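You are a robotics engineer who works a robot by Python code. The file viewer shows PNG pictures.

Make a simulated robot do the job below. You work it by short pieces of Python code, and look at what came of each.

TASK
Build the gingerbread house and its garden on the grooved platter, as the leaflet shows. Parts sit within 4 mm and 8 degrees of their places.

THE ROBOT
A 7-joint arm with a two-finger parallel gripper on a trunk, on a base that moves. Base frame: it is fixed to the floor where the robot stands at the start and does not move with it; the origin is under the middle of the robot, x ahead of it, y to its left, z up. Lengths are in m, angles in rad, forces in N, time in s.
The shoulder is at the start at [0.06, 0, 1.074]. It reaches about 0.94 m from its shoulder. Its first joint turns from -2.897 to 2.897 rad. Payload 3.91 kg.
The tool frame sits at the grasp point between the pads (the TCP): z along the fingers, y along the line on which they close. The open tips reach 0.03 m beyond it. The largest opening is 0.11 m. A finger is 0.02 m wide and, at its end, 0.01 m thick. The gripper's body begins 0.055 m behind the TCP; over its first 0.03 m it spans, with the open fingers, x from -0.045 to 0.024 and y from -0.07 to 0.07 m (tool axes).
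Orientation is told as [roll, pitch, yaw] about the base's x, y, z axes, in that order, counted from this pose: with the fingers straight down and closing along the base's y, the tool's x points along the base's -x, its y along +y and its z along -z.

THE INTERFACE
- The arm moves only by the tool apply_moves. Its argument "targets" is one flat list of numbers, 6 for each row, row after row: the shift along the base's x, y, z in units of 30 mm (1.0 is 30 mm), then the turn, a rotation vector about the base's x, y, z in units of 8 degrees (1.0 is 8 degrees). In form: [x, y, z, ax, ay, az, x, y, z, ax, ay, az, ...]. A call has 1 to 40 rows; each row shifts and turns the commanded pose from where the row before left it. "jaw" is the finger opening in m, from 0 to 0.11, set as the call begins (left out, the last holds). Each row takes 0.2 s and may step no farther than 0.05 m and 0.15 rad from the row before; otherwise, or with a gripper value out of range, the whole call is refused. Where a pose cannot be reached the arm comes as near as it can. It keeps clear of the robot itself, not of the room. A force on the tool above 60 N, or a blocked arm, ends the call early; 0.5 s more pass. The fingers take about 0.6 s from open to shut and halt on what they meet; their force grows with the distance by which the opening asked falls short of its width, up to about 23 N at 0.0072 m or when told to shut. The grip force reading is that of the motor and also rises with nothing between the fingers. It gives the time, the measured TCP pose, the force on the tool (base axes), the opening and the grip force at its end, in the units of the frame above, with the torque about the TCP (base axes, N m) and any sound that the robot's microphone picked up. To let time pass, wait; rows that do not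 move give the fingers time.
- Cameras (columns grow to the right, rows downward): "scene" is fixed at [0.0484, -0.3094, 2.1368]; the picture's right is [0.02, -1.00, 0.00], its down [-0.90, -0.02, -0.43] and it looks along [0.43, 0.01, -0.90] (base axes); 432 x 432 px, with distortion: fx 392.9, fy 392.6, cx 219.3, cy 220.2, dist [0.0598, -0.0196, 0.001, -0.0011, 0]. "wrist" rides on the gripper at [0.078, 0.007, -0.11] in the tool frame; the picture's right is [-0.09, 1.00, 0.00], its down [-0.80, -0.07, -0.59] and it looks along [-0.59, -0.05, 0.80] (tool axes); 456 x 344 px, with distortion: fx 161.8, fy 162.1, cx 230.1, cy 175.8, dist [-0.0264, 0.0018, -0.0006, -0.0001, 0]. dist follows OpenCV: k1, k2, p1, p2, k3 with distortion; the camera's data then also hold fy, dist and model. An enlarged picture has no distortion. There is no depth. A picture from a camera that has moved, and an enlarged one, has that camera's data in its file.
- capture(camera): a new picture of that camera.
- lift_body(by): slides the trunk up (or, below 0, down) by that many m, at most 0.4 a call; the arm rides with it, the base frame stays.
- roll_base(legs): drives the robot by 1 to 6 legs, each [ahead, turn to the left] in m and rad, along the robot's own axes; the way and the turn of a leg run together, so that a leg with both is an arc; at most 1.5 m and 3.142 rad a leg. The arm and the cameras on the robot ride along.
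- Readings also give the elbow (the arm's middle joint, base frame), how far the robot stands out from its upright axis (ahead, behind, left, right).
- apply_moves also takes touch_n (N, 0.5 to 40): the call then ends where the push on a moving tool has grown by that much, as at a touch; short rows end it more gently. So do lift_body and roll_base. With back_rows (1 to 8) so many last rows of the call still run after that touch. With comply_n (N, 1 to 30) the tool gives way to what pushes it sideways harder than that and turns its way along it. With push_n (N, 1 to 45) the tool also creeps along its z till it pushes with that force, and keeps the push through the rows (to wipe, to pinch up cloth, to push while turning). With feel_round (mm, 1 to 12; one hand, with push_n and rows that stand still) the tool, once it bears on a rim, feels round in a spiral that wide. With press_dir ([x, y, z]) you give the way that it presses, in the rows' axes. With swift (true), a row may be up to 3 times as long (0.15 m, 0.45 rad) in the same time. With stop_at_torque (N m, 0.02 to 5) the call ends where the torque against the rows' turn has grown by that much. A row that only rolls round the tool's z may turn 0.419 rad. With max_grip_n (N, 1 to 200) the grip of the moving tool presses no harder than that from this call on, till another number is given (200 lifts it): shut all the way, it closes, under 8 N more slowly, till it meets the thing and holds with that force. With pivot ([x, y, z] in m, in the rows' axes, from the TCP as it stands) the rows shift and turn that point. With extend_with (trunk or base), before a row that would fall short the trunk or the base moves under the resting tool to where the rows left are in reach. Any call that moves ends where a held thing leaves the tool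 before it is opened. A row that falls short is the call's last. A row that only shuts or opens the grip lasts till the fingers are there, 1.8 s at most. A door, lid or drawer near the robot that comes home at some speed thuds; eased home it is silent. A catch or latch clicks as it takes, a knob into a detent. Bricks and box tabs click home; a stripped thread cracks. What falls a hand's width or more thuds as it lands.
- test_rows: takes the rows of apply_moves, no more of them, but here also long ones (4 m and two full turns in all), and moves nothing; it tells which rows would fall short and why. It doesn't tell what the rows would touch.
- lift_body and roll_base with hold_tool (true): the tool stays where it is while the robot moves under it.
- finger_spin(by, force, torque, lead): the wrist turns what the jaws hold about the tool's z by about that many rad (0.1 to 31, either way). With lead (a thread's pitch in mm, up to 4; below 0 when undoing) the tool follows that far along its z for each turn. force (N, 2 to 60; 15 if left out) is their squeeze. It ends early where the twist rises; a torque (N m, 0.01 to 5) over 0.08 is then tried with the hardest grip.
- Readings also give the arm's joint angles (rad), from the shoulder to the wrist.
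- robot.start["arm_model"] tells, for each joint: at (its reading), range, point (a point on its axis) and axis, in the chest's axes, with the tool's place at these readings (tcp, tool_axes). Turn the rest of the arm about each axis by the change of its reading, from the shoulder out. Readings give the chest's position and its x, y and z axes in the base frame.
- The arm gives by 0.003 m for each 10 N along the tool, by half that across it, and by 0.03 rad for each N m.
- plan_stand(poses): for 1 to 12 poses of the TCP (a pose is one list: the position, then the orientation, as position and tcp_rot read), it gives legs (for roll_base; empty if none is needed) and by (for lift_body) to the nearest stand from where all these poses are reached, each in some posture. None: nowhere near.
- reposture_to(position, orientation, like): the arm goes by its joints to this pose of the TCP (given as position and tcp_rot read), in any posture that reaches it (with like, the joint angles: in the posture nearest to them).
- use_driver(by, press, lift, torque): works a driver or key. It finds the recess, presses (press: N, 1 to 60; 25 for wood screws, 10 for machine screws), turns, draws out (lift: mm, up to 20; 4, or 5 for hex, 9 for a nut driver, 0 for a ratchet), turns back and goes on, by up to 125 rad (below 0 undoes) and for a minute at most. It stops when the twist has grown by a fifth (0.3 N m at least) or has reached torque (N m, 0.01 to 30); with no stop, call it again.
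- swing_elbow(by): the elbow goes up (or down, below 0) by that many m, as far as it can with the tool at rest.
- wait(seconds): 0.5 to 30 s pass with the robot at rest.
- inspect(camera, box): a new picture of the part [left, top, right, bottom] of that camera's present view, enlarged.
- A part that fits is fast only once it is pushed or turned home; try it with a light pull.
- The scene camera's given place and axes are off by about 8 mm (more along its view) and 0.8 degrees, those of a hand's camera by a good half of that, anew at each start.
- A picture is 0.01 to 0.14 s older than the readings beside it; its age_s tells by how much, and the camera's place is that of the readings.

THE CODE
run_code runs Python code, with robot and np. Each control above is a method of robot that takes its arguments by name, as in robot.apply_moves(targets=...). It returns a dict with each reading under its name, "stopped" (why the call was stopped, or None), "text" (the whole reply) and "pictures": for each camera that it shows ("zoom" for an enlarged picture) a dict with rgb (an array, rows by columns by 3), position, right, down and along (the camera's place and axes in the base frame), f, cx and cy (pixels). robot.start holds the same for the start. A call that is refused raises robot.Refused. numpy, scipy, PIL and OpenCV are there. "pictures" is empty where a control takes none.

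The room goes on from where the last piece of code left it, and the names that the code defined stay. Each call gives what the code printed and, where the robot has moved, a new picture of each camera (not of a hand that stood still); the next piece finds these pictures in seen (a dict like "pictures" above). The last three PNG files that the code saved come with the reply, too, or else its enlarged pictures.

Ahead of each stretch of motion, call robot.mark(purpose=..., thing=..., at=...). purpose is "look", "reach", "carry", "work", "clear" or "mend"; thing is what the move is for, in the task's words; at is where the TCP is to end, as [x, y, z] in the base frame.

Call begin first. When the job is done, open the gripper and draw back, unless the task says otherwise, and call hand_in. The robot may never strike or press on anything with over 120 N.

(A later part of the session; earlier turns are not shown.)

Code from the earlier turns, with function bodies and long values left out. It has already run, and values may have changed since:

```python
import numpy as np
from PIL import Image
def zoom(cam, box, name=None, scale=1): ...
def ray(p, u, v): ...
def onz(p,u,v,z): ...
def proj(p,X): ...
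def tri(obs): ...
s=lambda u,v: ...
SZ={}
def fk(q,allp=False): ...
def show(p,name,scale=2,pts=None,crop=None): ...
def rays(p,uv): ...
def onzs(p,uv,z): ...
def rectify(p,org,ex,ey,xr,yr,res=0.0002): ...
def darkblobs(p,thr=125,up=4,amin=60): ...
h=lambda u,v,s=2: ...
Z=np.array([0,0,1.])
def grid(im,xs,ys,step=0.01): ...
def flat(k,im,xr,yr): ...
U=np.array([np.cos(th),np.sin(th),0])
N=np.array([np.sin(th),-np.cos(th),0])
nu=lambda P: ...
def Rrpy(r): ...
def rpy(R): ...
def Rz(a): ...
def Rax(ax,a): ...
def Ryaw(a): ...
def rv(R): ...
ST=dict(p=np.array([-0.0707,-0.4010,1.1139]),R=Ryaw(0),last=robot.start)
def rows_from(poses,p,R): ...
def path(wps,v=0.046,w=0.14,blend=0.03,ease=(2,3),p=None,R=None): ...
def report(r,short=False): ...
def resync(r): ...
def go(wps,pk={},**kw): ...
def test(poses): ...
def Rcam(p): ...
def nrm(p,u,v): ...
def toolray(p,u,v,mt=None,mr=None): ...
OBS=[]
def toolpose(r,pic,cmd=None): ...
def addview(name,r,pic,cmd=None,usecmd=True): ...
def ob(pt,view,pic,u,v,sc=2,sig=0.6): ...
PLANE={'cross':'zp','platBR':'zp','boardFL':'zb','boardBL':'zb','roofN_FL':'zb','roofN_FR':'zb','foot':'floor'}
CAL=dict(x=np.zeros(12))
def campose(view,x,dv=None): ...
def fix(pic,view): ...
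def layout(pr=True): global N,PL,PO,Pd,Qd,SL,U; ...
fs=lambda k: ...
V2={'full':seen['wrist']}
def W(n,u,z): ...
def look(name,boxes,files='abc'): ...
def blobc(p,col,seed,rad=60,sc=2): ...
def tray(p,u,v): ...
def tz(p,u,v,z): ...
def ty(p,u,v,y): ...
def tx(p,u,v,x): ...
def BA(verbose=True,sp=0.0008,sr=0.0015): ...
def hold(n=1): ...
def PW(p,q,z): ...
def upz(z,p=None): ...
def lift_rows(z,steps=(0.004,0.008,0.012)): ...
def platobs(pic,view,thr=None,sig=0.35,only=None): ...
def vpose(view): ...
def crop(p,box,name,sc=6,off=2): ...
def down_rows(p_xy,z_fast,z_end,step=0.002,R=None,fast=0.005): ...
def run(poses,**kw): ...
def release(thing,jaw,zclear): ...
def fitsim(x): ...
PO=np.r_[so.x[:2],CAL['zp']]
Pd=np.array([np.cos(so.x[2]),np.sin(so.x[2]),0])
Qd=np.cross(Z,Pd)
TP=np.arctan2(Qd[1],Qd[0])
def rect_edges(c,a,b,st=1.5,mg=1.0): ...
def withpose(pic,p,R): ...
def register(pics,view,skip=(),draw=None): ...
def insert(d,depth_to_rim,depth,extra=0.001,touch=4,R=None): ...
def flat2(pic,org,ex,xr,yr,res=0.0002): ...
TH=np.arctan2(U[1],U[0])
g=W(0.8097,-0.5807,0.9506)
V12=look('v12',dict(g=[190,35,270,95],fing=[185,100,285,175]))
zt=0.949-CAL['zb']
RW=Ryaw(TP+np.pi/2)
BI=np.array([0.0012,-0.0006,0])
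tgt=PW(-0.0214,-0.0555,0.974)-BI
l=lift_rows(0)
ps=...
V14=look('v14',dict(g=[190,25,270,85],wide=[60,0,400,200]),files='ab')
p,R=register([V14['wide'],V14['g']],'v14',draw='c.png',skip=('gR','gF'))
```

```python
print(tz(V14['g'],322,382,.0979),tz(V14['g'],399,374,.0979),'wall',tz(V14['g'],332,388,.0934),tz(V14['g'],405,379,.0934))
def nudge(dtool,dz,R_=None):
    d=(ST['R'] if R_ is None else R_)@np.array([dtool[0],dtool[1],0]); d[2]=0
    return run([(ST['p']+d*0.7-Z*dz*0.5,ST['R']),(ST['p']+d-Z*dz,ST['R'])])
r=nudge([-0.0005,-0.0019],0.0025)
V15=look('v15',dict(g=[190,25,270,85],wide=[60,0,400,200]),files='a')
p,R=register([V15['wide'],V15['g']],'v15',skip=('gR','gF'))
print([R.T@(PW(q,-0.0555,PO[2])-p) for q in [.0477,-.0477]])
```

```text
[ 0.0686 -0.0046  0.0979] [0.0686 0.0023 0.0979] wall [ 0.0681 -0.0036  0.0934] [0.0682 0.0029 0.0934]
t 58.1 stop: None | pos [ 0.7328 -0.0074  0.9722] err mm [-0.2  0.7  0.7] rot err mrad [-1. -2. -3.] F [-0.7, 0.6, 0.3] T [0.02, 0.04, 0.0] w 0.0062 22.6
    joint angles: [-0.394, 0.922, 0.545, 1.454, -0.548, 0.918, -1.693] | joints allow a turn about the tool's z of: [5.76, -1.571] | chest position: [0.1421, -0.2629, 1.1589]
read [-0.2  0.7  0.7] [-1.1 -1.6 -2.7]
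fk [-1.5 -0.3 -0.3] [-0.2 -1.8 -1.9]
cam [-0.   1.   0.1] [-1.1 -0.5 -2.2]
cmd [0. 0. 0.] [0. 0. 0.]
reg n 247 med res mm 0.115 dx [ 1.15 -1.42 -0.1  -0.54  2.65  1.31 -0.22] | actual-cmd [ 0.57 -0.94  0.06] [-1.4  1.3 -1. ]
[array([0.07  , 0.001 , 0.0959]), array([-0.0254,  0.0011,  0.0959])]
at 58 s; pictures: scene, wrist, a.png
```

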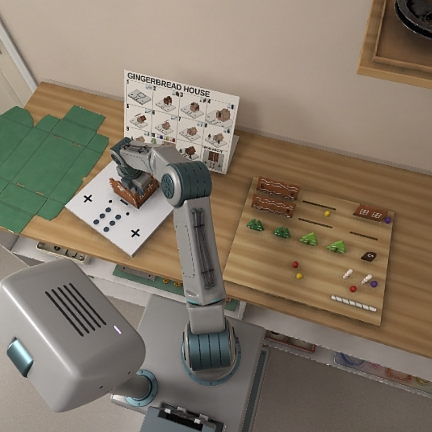

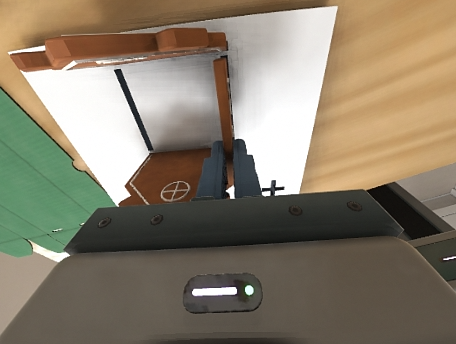

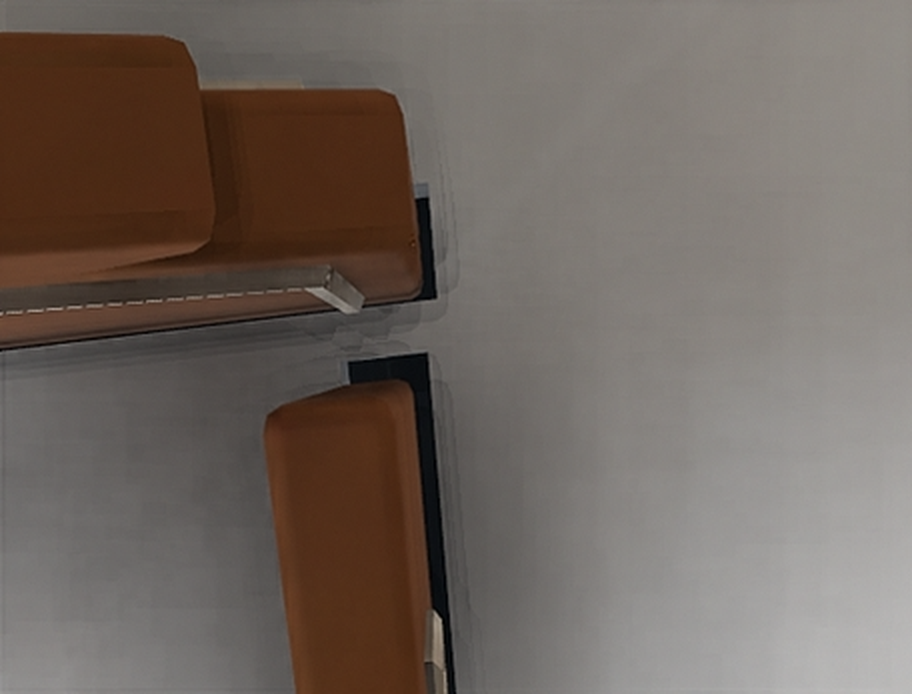

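```python
r=nudge([0.0004,0.0004],0.001)
V16=look('v16',dict(g=[190,25,270,85],wide=[60,0,400,200]),files='a')
p,R=register([V16['wide'],V16['g']],'v16',skip=('gR','gF'))
print([R.T@(PW(q,-0.0555,PO[2])-p) for q in [.0477,-.0477]])
```

```text
t 58.6 stop: None | pos [ 0.7328 -0.0093  0.9715] err mm [-0.3 -0.6  1. ] rot err mrad [-1. -2. -1.] F [-0.4, 0.9, 0.7] T [0.0, 0.0, 0.01] w 0.0062 23.2
    joint angles: [-0.393, 0.923, 0.543, 1.454, -0.55, 0.918, -1.695] | joints allow a turn about the tool's z of: [5.76, -1.571] | chest position: [0.1421, -0.2629, 1.1589]
read [-0.3 -0.6  1. ] [-1.1 -1.6 -0.7]
fk [-1.  -1.4 -0.2] [-3.  -2.1 -0.9]
cam [0.5 0.2 0.9] [-2.4  0.9 -0.4]
cmd [0. 0. 0.] [0. 0. 0.]
reg n 245 med res mm 0.113 dx [ 0.94  0.24  0.21 -0.28  2.06  0.32 -0.21] | actual-cmd [ 0.7  -0.38  0.78] [-2.5  1.1 -0.4]
[array([0.0697, 0.0011, 0.0957]), array([-0.0257,  0.0011,  0.0956])]
at 59 s; pictures: scene, wrist, a.png
```

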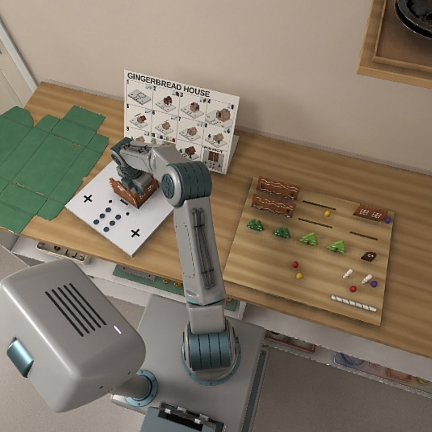

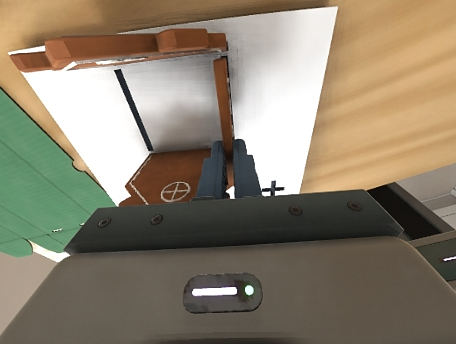

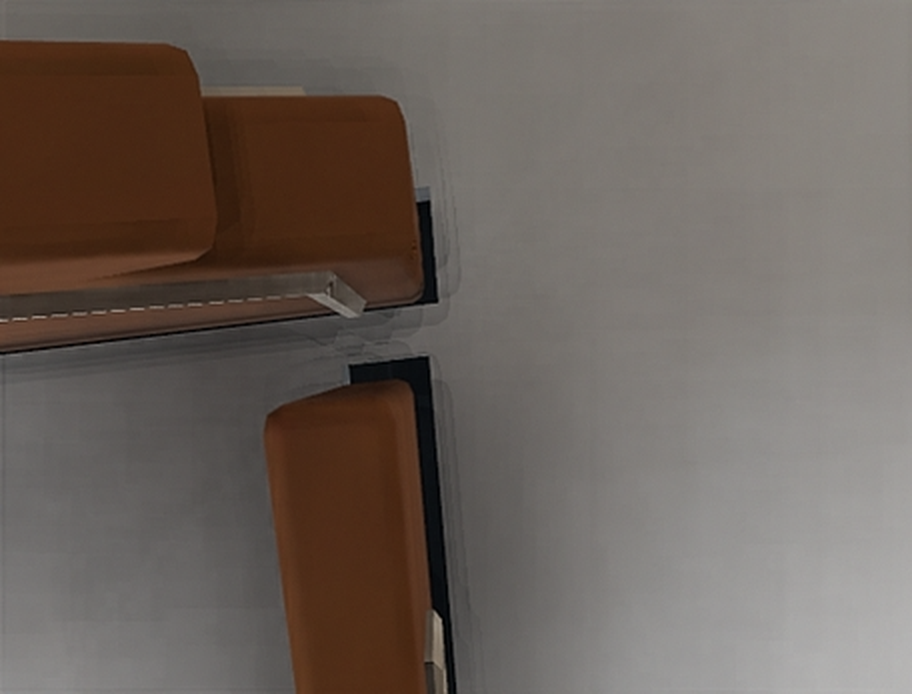

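```python
r=insert(R@np.array([0.0003,0.0008,0]),0.0023,0.016,touch=3)
V17=look('v17',dict(g=[190,25,270,85],wide=[60,0,400,200]),files='a')
p,R=register([V17['wide'],V17['g']],'v17',skip=('gR','gF'))
print([R.T@(PW(q,-0.0555,PO[2])-p) for q in [.0477,-.0477]])
```

```text
t 61.0 stop: stopped in row 9: the force on the tool changed by as much as was asked; the commanded pose now lies on the row's line, as far along as the tool got | pos [ 0.7328 -0.0098  0.9526] err mm [-0.1 -0.3  1. ] rot err mrad [-1. -2. -3.] F [0.6, 0.1, 1.8] T [0.03, 0.02, 0.0] w 0.0062 23.7
read [-0.1 -0.3  1. ] [-1.1 -1.6 -2.7]
fk [-1.2 -1.3  0.3] [-1.5 -0.3 -1.3]
cam [0.3 0.1 1.2] [-1.7  0.2 -1.5]
cmd [0. 0. 0.] [0. 0. 0.]
reg n 170 med res mm 0.091 dx [ 0.93 -0.99  0.97 -0.45  0.16 -0.01 -0.2 ] | actual-cmd [ 0.63 -1.47  1.8 ] [-1.9 -0.4 -1.8]
[array([ 0.0688, -0.0006,  0.0778]), array([-0.0266, -0.0004,  0.0777])]
at 61 s; pictures: scene, wrist, a.png
```

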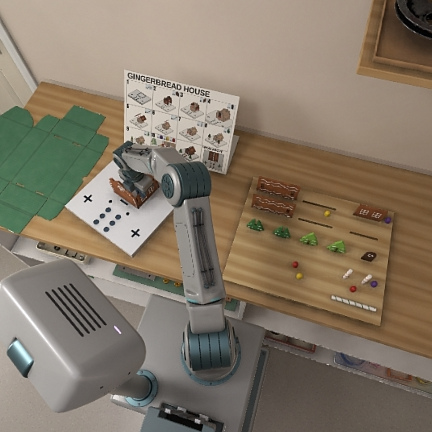

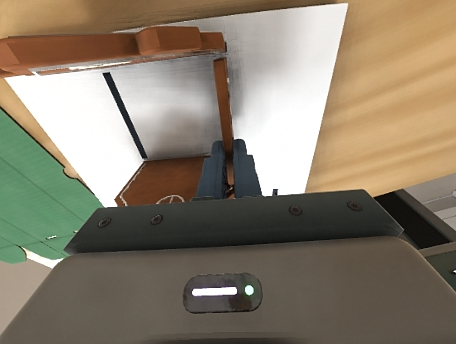

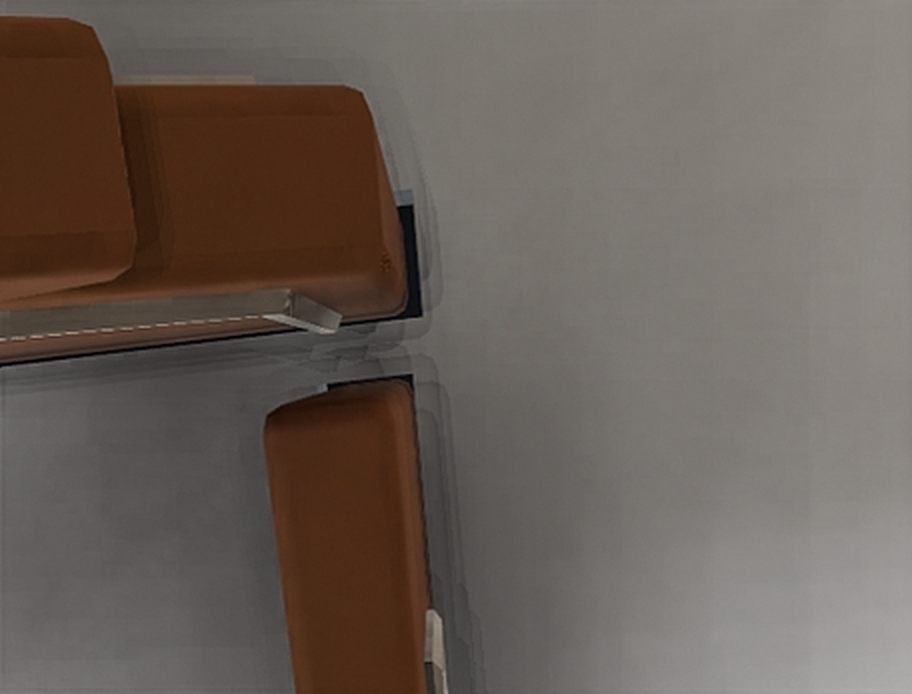

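```python
release('side wall',0.032,1.05)
g=W(0.8847,-0.5795,0.9506)
robot.mark(purpose='reach',thing='side wall',at=list(g))
ps=path([(upz(1.06),RW),(W(0.77,-0.15,1.06),Ryaw(TH+0.6)),(upz(1.015,g),Ryaw(TH)),(g,Ryaw(TH))],ease=(2,4),blend=0.025)
print(len(ps)); t=test(ps)
if 'every row is in reach' in t['text']:
    r=run(ps)
    V18=look('v18',dict(g=[190,25,270,85],fing=[185,100,285,175]))
```

```text
t 61.5 stop: None | pos [ 0.7329 -0.0096  0.9524] err mm [ 0.  -0.1  0.8] rot err mrad [-1. -2. -1.] F [0.0, -0.1, 0.1] T [0.01, 0.04, 0.01] w 0.0318 0.0
    mean force: [-0.31, 0.02, 0.12] | joint angles: [-0.398, 0.951, 0.531, 1.456, -0.562, 0.888, -1.688] | joints allow a turn about the tool's z of: [5.76, -1.571] | chest position: [0.142, -0.2629, 1.1589]
24
every row is in reach
t 67.1 stop: None | pos [ 0.7044 -0.791   0.9526] err mm [ 1.1 -1.1  2. ] rot err mrad [-2.  1.  6.] F [0.1, -0.1, -0.1] T [0.02, 0.01, -0.01] w 0.0318 0.1
    joint angles: [0.606, 1.293, 0.262, 0.604, -0.267, 1.264, -2.025] | joints allow a turn about the tool's z of: [5.236, -1.047] | chest position: [0.1421, -0.2633, 1.1589]
read [ 1.1 -1.1  2. ] [-1.9  0.5  5.6]
fk [ 1.  -2.1  1.5] [-1.9  1.7  5.8]
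cam [ 3.3 -1.4  2.1] [-0.7  1.7  5.7]
cmd [0. 0. 0.] [0. 0. 0.]
at 67 s; pictures: scene, wrist, a.png, b.png
```

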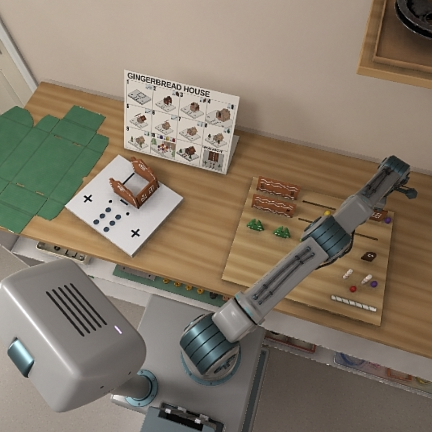

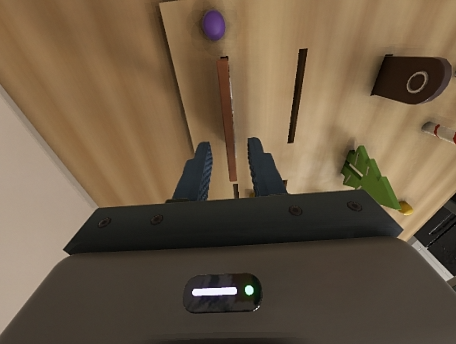

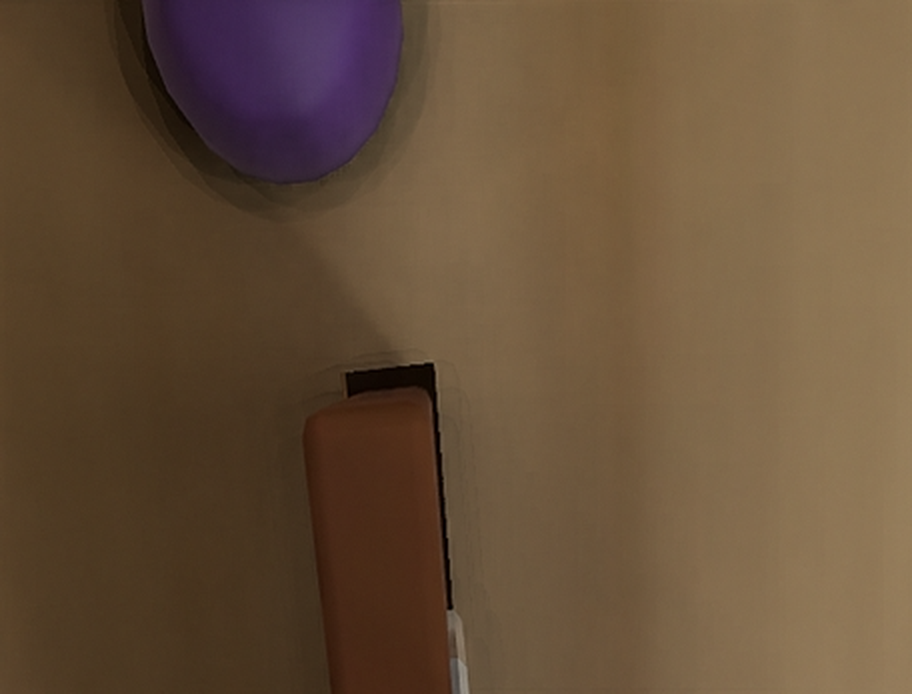

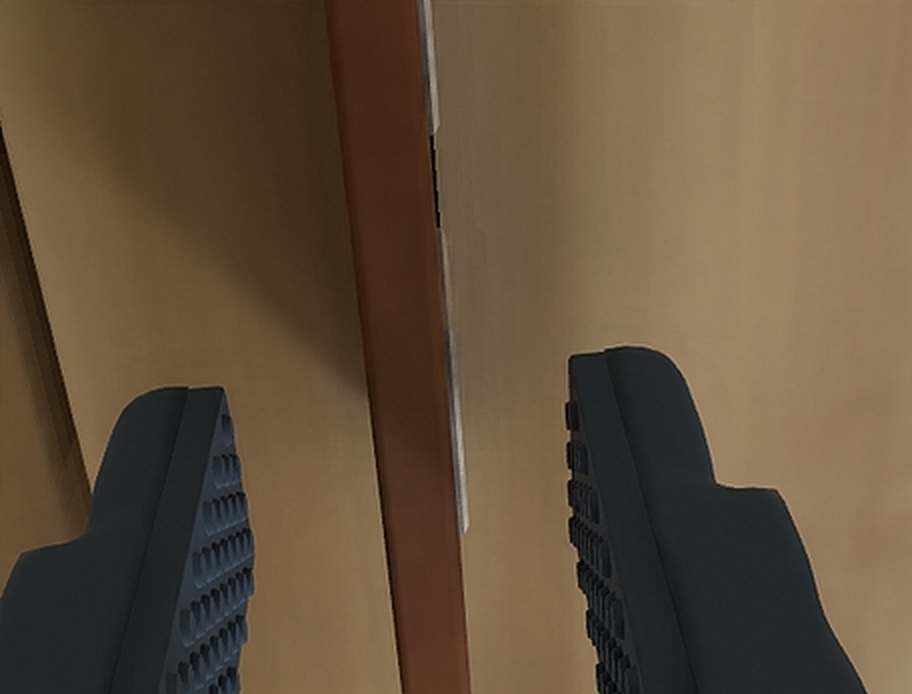

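```python
V18['purple']=zoom('wrist',[170,0,260,70]); V18['right']=zoom('wrist',[280,30,456,190])
ob('wallF_FR','v18',V18['g'],433,363)
print(tz(V18['g'],345,373,.086),tz(V18['g'],433,363,.086))
r=run([(ST['p']-0.0013*N-0.0015*Z,ST['R'])],jaw=0.02)
r=run(hold(1),jaw=0.0)
V19=look('v19',dict(g=[190,25,270,85]),files='a')
```

```text
[ 0.0691 -0.002   0.086 ] [0.0691 0.0055 0.086 ]
t 67.6 stop: None | pos [ 0.7045 -0.7914  0.9513] err mm [ 2.5 -1.9  2.2] rot err mrad [-2.  1.  6.] F [0.0, -0.9, 0.3] T [0.0, 0.04, -0.02] w 0.0198 0.1
    joint angles: [0.607, 1.286, 0.26, 0.621, -0.267, 1.253, -2.023] | joints allow a turn about the tool's z of: [5.236, -1.047] | chest position: [0.142, -0.2632, 1.1589]
t 68.2 stop: None | pos [ 0.7046 -0.7916  0.9513] err mm [ 2.6 -2.1  2.2] rot err mrad [-3.  3. -2.] F [-0.1, -0.5, -0.7] T [0.01, 0.0, -0.01] w 0.006 23.2
    mean force: [-0.27, 0.29, 0.27] | joint angles: [0.607, 1.288, 0.26, 0.62, -0.265, 1.255, -2.014] | joints allow a turn about the tool's z of: [5.236, -1.047] | chest position: [0.142, -0.2632, 1.1589]
read [ 2.6 -2.1  2.2] [-3.3  3.  -2.4]
fk [ 1.3 -1.1  1.3] [-0.4  2.6 -3.4]
cam [ 2.2 -1.   1.7] [ 0.   1.4 -4.2]
cmd [0. 0. 0.] [0. 0. 0.]
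at 68 s; pictures: scene, wrist, a.png
```

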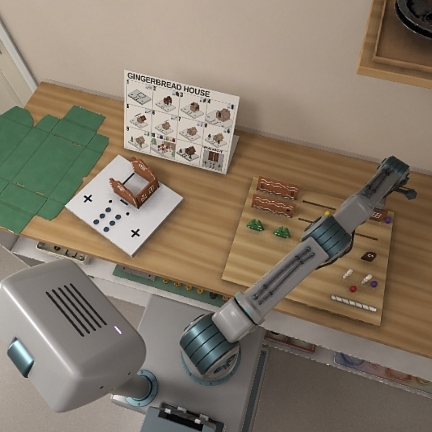

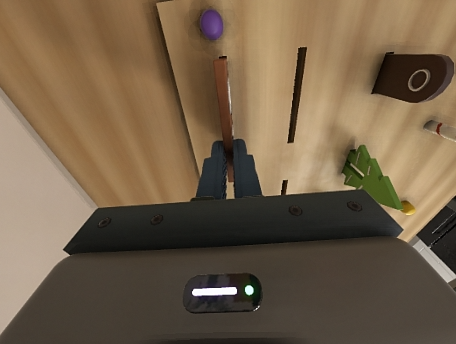

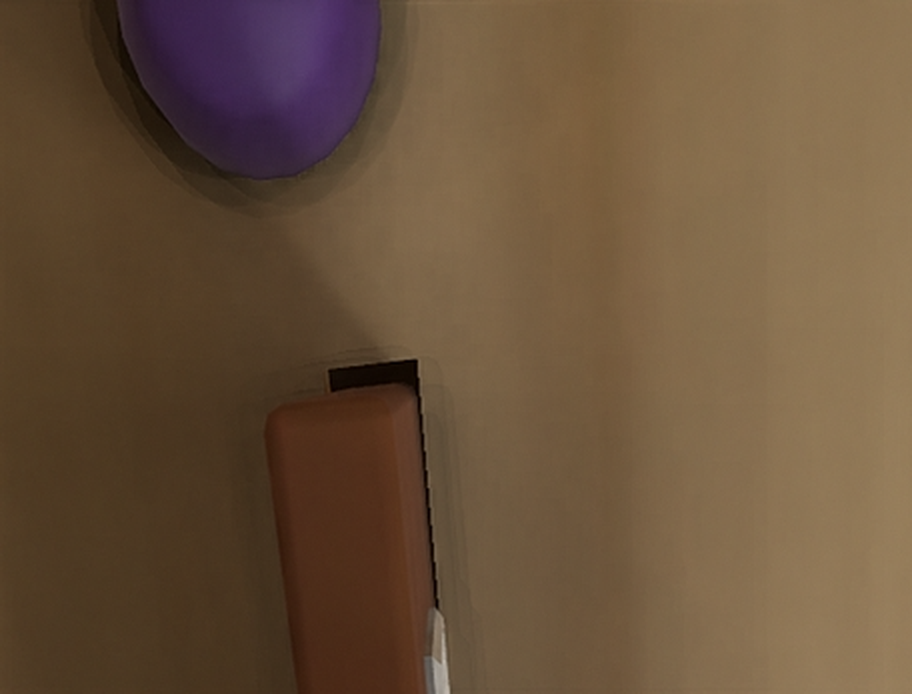

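```python
xe=tz(V19['g'],370,388,.0845); print(xe)
BI=np.array([0.0009,-0.0008,0])
tgt=PW(-(xe[0]-0.0468),0.0555,0.9755)-BI
robot.mark(purpose='carry',thing='side wall',at=list(upz(0.954,tgt)))
l=lift_rows(0)
ps=l+path([(W(0.85,-0.53,1.07),Ryaw(TH)),(W(0.74,-0.12,1.12),Ryaw(TH+0.7)),(upz(1.125,tgt)-Qd*0.06,RW),(upz(1.115,tgt),RW),(upz(1.04,tgt),RW),(tgt,RW)],p=l[-1][0],R=l[-1][1],ease=(1,5),blend=0.02,v=0.044)
print(len(ps)); t=test(ps)
for P,Q in ps[-12:]: print(np.round([(P-PO)@Pd*1000,(P-PO)@Qd*1000,(P[2]-0.0954-PO[2])*1000],1),end=' ')
if 'every row is in reach' in t['text']:
    r=run(ps)
    V20=look('v20',dict(g=[190,25,270,85],wide=[60,0,400,200]),files='ab')
    p,R=register([V20['wide'],V20['g']],'v20',draw='c.png',skip=('gR','gF','wR'))
    print([R.T@(PW(q,0.0555,PO[2])-p) for q in [.0477,-.0477]])
```

```text
[0.0679 0.     0.0845]
31
every row is in reach
[  41.2 -162.7  151.5] [  25.  -122.2  152.1] [  8.7 -81.7 152.7] [ -7.5 -41.2 153.4] [-20.9  -0.2 152.6] [-22.3  41.6 145.3] [-22.3  55.6 113.5] [-22.3  55.6  77.2] [-22.3  55.6  48.1] [-22.3  55.6  26.3] [-22.3  55.6  11.7] [-22.3  55.6   4.4] t 74.9 stop: None | pos [0.7973 0.0818 0.9763] err mm [1.  0.7 0.8] rot err mrad [ 1. -3.  3.] F [-0.1, 0.4, 0.5] T [0.01, 0.0, -0.01] w 0.006 23.3
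    joint angles: [-0.59, 1.187, 0.562, 0.855, -0.557, 1.215, -1.765] | joints allow a turn about the tool's z of: [5.236, -1.396] | chest position: [0.142, -0.2629, 1.1589]
read [1.  0.7 0.8] [ 0.5 -2.8  3.3]
fk [-0.2 -0.7 -0.1] [-0.3 -2.9  4.4]
cam [3.1 0.  1.2] [ 1.4 -2.4  2.2]
cmd [0. 0. 0.] [0. 0. 0.]
reg n 51 med res mm 0.191 dx [-0.02 -1.16  0.3  -0.65  0.41  0.54 -0.06] | actual-cmd [ 1.26 -1.12  0.95] [-0.1 -2.3  3.8]
[array([0.0681, 0.0003, 0.1009]), array([-0.0273, -0.    ,  0.1007])]
at 75 s; pictures: scene, wrist, a.png, b.png, c.png
```

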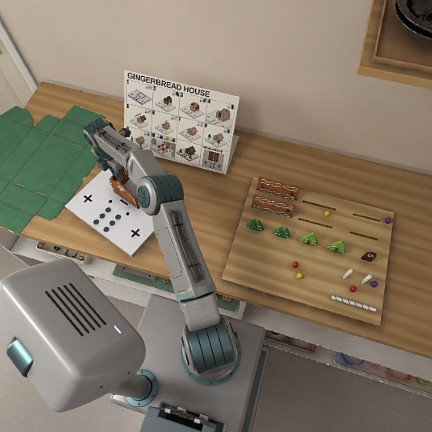

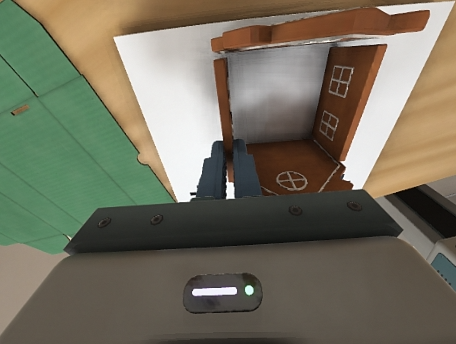

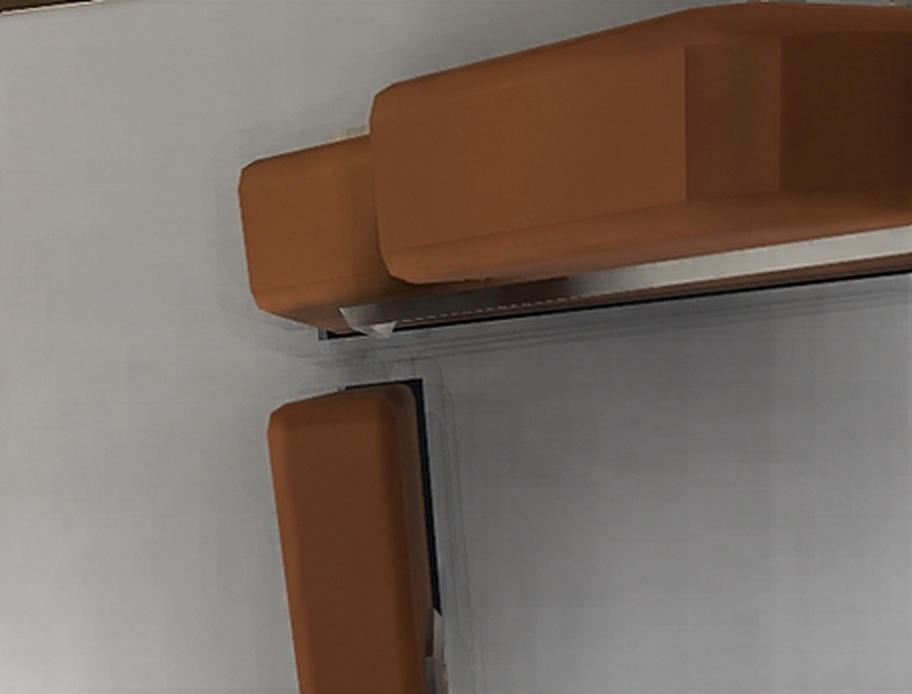

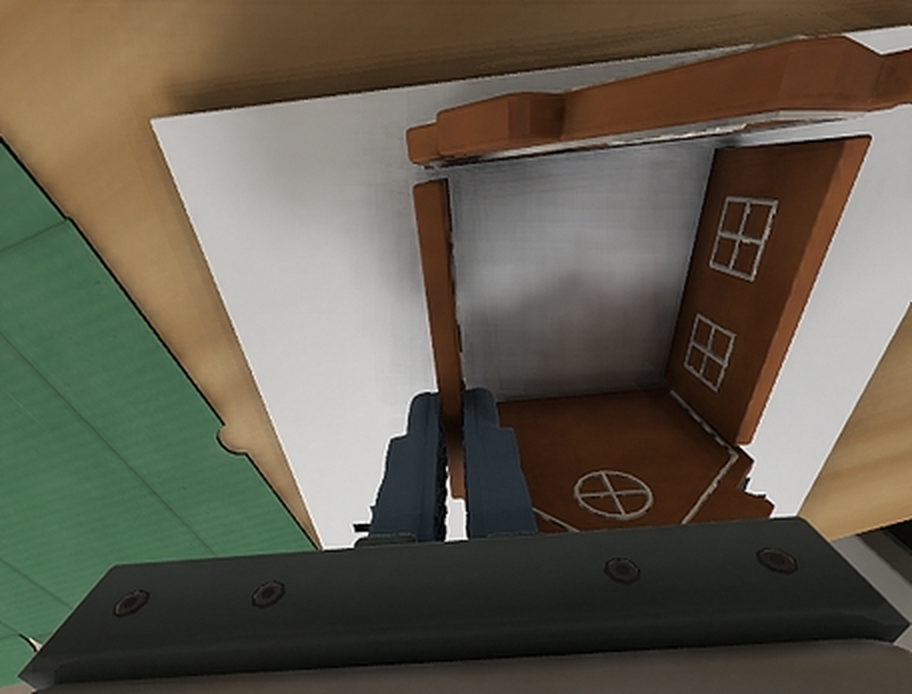

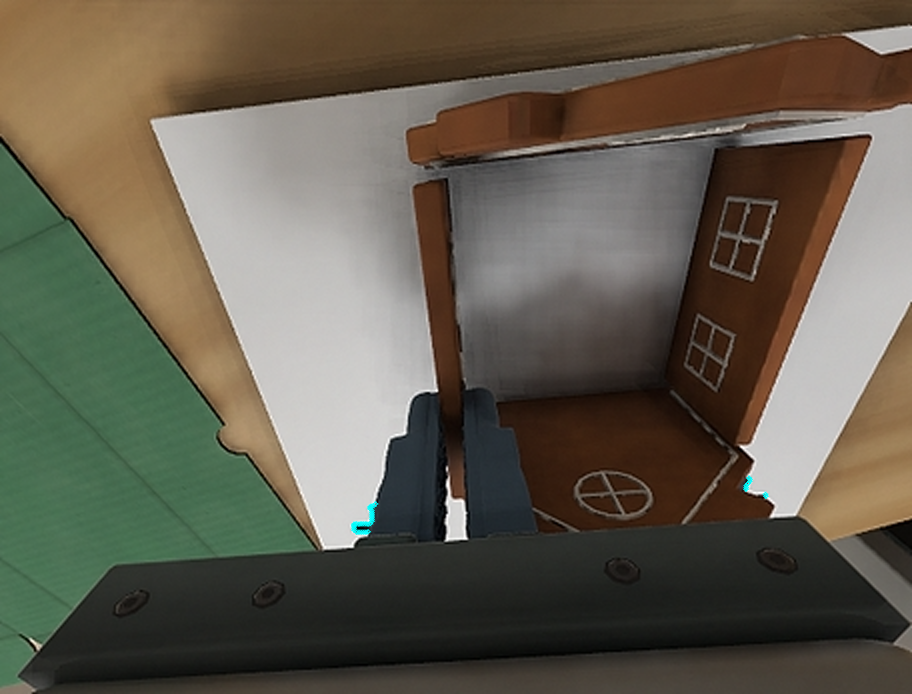

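```python
c=tz(V20['g'],422,379,.1007); print(c,tz(V20['g'],439,600,.1007),'wall',tz(V20['g'],412,387,.0954),tz(V20['g'],385,387,.0954))
dt=np.array([c[0]-(0.0679+0.0009),(c[1]-0.0039-0.0002)*0.7,0]); print(dt)
r=insert(R@dt,0.0053,0.016,touch=3)
V21=look('v21',dict(g=[190,25,270,85]),files='a')
```

```text
[0.068  0.0043 0.1007] [0.0507 0.0042 0.1007] wall [0.0675 0.0034 0.0954] [0.0678 0.001  0.0954]
[-0.0008  0.0001  0.    ]
t 77.6 stop: stopped in row 10: the force on the tool changed by as much as was asked; the commanded pose now lies on the row's line, as far along as the tool got | pos [0.7968 0.082  0.9558] err mm [1.2 0.6 0.8] rot err mrad [-2. -3.  3.] F [0.2, -0.5, 0.4] T [-0.05, -0.01, 0.0] w 0.006 23.1
read [1.2 0.6 0.8] [-2.3 -3.3  3.3]
fk [-0.2 -1.  -0.5] [-0.8 -1.9  2.5]
cam [ 2.9 -1.  -0.1] [-0.6 -1.4  2.9]
cmd [0. 0. 0.] [0. 0. 0.]
at 78 s; pictures: scene, wrist, a.png
```

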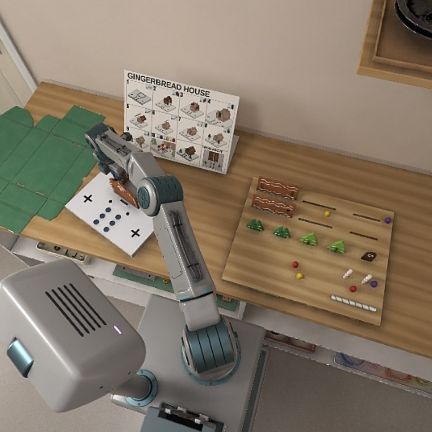

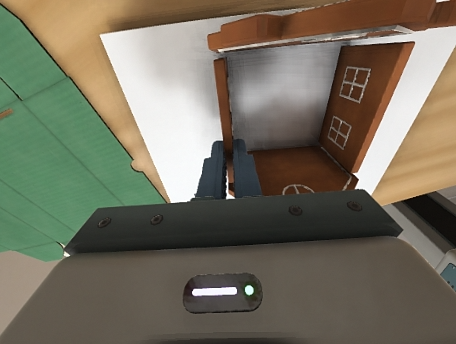

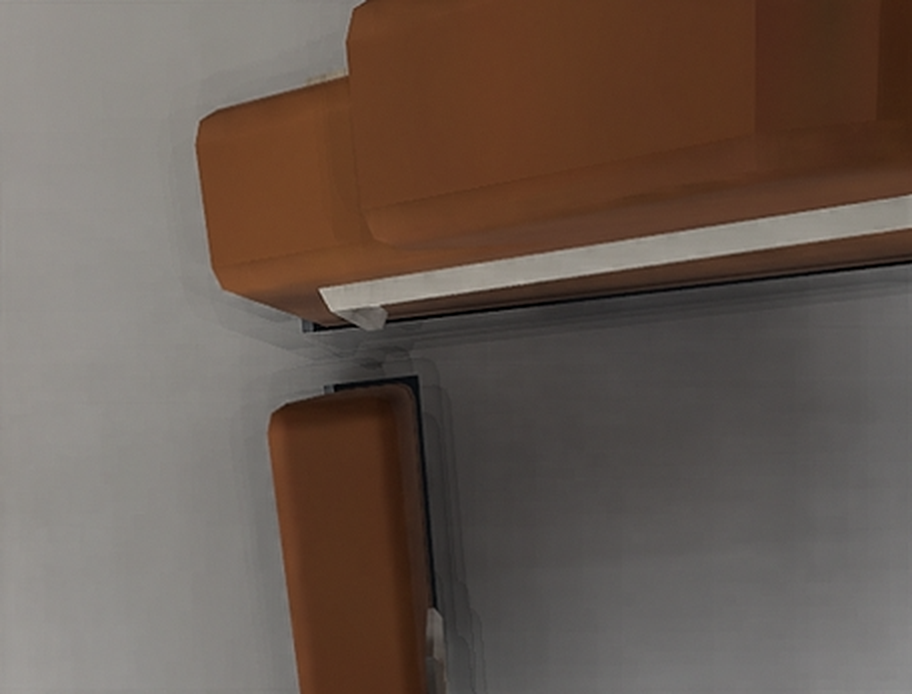

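```python
ob('door_FR','v12',V12['right'],332,248); ob('door_BL','v12',V12['right'],277,405); ob('door_BR','v12',V12['right'],301,253); PLANE['door_BL']='zb'; PLANE['door_BR']='zb'
ob('post1top','s',SZ['post'],371,190,sig=1); ob('post1top','v12',V12['right'],736,622,sig=1.5); ob('post1top','v2',V2['front'],15,88,sig=1.5)
OBS[:]=[o for o in OBS if o[0] not in ('wFl','wFr','wNl','wNr')]
BA(False)
for k in ['post1top','door_FR','door_FL','door_BL','door_BR','wallN_FR','wallF_FR']: print(k,nu(CAL['X'][k]),round(CAL['X'][k][2]-CAL['zb'],4))
cD=(CAL['X']['door_FR']+CAL['X']['door_FL'])/2
a=flat2(fs('wall'),cD+N*.0006,-U,(-.03,.03),(-.005,.08),0.00012); b=flat2(fix(V12['right'],'v12'),cD+N*.0073,-U,(-.03,.03),(-.005,.08),0.00012)
Image.fromarray(np.hstack([a,b])).save('a.png'); show(V2['post'],'b.png')
```

```text
cost 21.4 n 130 scene [-0.1 -2.7  5.7 11.5 -6.1 -7.3] wrist [-0.8  1.8 11.  -9.   4.6  7.4] sd [0.2 0.9 1.3 1.6 1.2 1.1] zp zb [0.8756 0.8662] [0.0017 0.0016] fing [-0.34 -0.12  0.92]
finger res [-0.5  0.5  0.3 -0.7 -0.2 -0.   0.1  0.6  0.1 -0.6  0.1  0.1]
v0 [-0.1  0.1  0.   0.4  0.2  0.2]
v1 [-0.  -0.2 -0.4  0.3  0.2 -0.2]
v10 [ 0.3 -0.   0.1  0.2 -0.2  0.1]
v12 [ 0.1  0.1  0.7  0.   0.1 -0.6]
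v18 [-0.7 -0.1 -0.  -0.   0.2 -0.1]
v2 [ 0.5  0.2  0.4  0.1 -0.6  1.3]
v3 [ 0.2 -0.2 -0.4 -0.1 -0.5 -0. ]
v4 [-0.1 -0.1 -0.  -0.   0.  -0. ]
v5 [-0.3  0.1  0.2  0.1  0.2  0.3]
v6 [-0.1  0.2 -0.4 -0.1 -0.3 -0.7]
v8 [-0.1 -0.1 -0.2 -0.1 -0.   0.1]
post1top [ 0.6397 -0.5615  0.9354] 0.0692
door_FR [ 0.7212 -0.6402  0.8662] -0.0
door_FL [ 0.7212 -0.6035  0.8662] -0.0
door_BL [ 0.7289 -0.6033  0.8662] 0.0
door_BR [ 0.7291 -0.6399  0.8662] 0.0
wallN_FR [ 0.8061 -0.6501  0.8662] 0.0
wallF_FR [ 0.8811 -0.65    0.8662] -0.0
at 78 s; pictures: a.png, b.png
```

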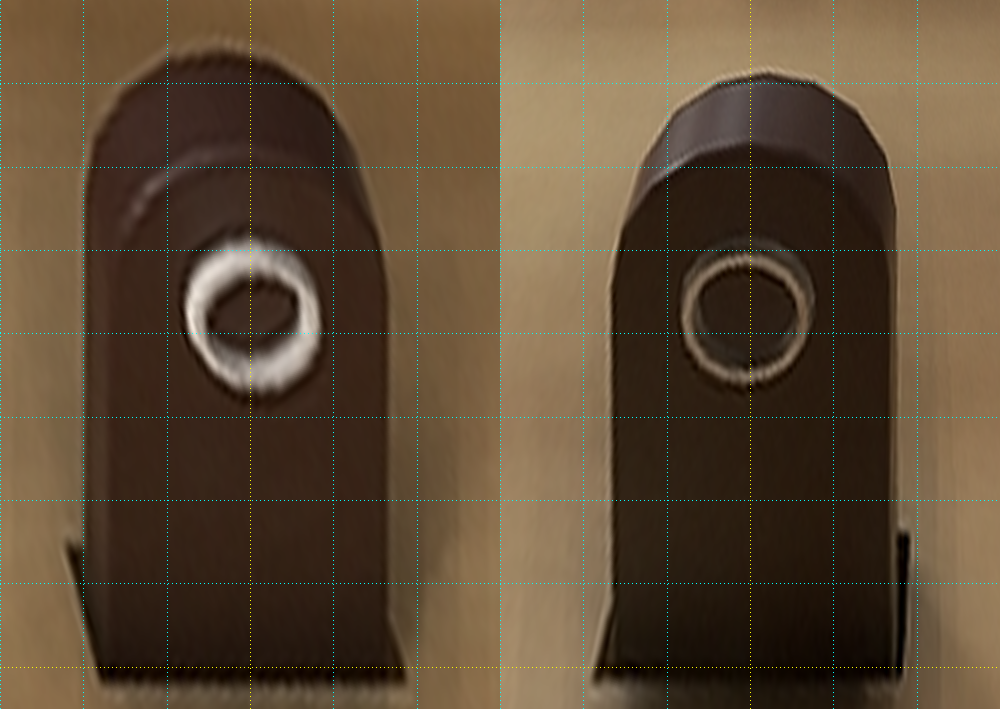

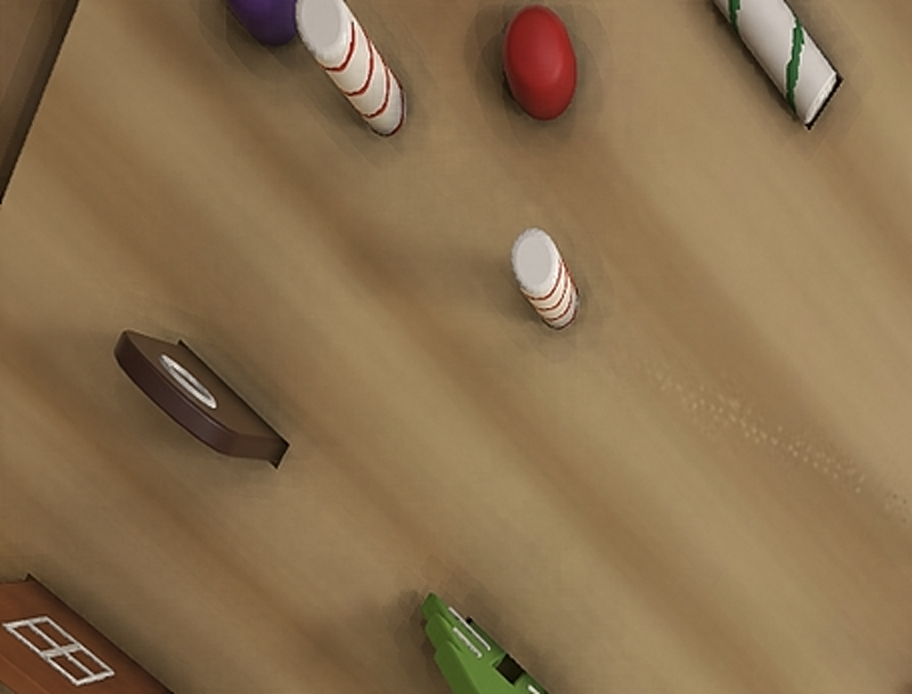

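```python
release('side wall',0.032,1.06)
LD=np.radians(28)
RDp=Rax(U,-LD)@Ryaw(TH-np.pi/2); RDq=Rax(Qd,-LD)@Ryaw(TP-np.pi/2)
doorC=np.mean([CAL['X'][k] for k in ['door_FR','door_FL','door_BL','door_BR']],0)
tip=doorC-N*0.003+Z*0.023; g=tip-0.03*RDp[:,2]-np.array([0.0005,-0.0005,0]); print(nu(g),RDp[:,2]@N)
robot.mark(purpose='reach',thing='door',at=list(g))
ps=path([(upz(1.075),RW),(W(0.72,-0.1,1.08),Rax(U,-LD*.4)@Ryaw(TH-0.1)),(upz(1.02,g)+U*0.02,RDp),(upz(0.975,g),RDp),(g,RDp)],ease=(2,4),blend=0.02)
print(len(ps)); t=test(ps)
if 'every row is in reach' in t['text']:
    r=run(ps,jaw=0.056)
    V22=look('v22',dict(g=[185,95,275,165],wide=[100,20,360,200]))
```

```text
t 78.1 stop: None | pos [0.7935 0.0796 0.9546] err mm [-2.1 -1.8 -0.4] rot err mrad [-1. -3.  2.] F [0.8, 0.0, -0.8] T [0.01, 0.0, -0.02] w 0.032 0.1
    mean force: [-0.23, 0.07, 0.29] | joint angles: [-0.59, 1.208, 0.553, 0.873, -0.562, 1.178, -1.756] | joints allow a turn about the tool's z of: [5.236, -1.396] | chest position: [0.1421, -0.2628, 1.1589]
[ 0.7074 -0.6214  0.9157] 0.46947156278589086
29
every row is in reach
t 84.4 stop: None | pos [ 0.5219 -0.7854  0.9154] err mm [ 0.7 -1.3 -0.3] rot err mrad [-1.  2.  2.] F [-0.1, -0.6, 0.1] T [0.01, -0.01, 0.03] w 0.0562 0.2
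    joint angles: [1.124, 0.913, 0.356, 1.707, 0.407, 0.278, -1.319] | joints allow a turn about the tool's z of: [4.887, -2.967] | chest position: [0.1419, -0.2631, 1.1589]
read [ 0.7 -1.3 -0.3] [-1.3  2.1  2.5]
fk [-0.2 -1.5 -0.7] [0.4 1.7 1.4]
cam [ 0.8 -1.5 -0.5] [-2.4 -0.1  2.7]
cmd [0. 0. 0.] [0. 0. 0.]
at 84 s; pictures: scene, wrist, a.png, b.png
```

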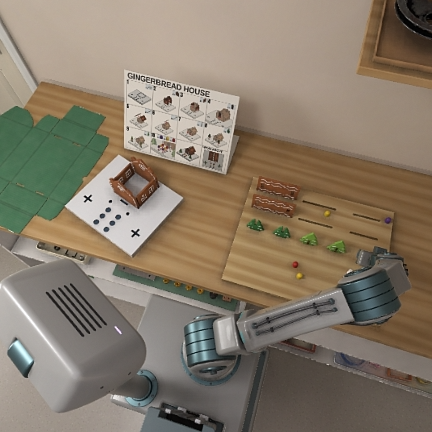

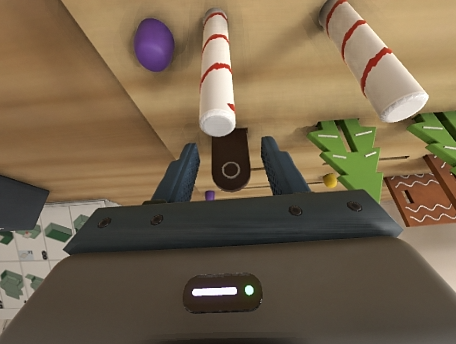

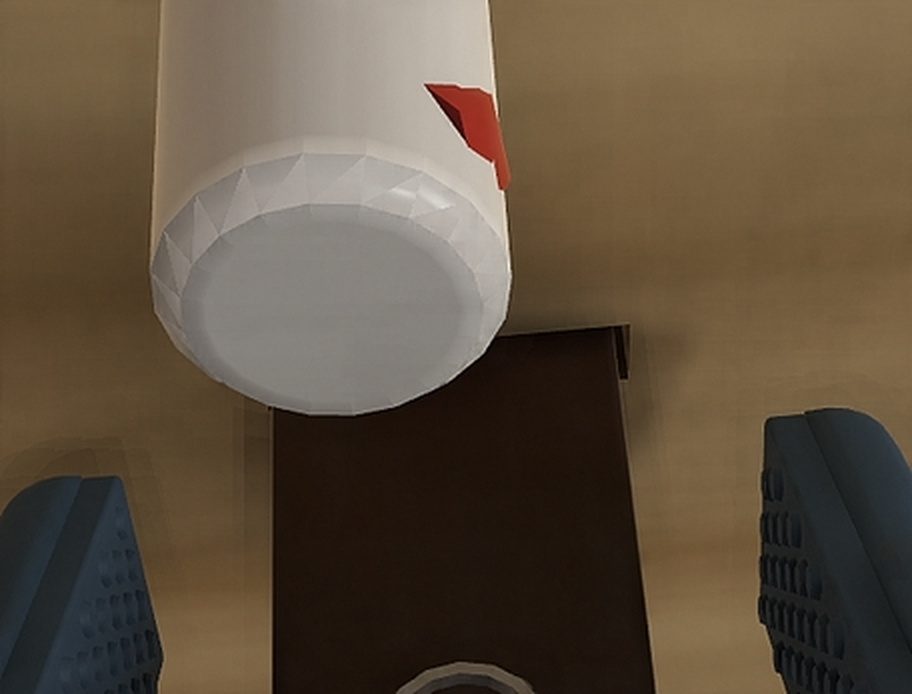

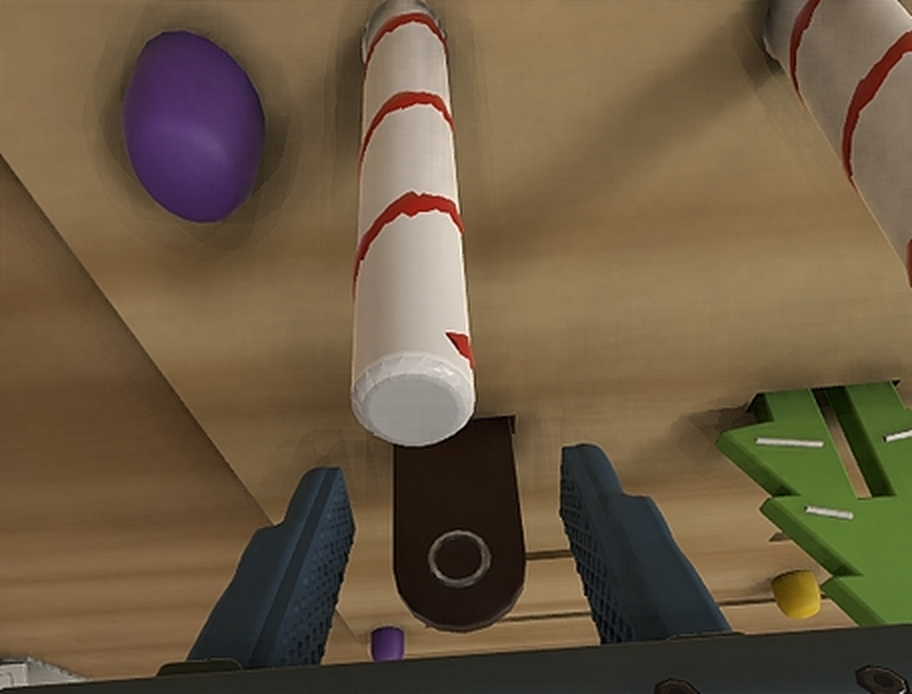

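```python
V22['post1']=zoom('wrist',[370,70,440,135],'b.png',2); V22['tree']=zoom('wrist',[295,105,395,200],'c.png',2)
r=run(hold(1),jaw=0.0)
V23=look('v23',dict(g=[185,115,285,200]),files='a')
```

```text
t 85.1 stop: None | pos [ 0.5219 -0.7857  0.9153] err mm [ 0.7 -1.6 -0.4] rot err mrad [-1.  2.  2.] F [0.5, 0.3, 0.0] T [0.0, -0.02, 0.0] w 0.0331 22.6
    mean force: [0.22, 0.07, 0.35] | joint angles: [1.124, 0.915, 0.356, 1.707, 0.407, 0.278, -1.319] | joints allow a turn about the tool's z of: [4.887, -2.967] | chest position: [0.1419, -0.2632, 1.1589]
read [ 0.7 -1.6 -0.4] [-1.3  2.1  2.5]
fk [-0.3 -1.1 -1.9] [2.5 2.1 1.4]
cam [ 0.8 -1.8 -0.6] [-2.4 -0.3  2.7]
cmd [0. 0. 0.] [0. 0. 0.]
at 85 s; pictures: scene, wrist, b.png, c.png, a.png
```

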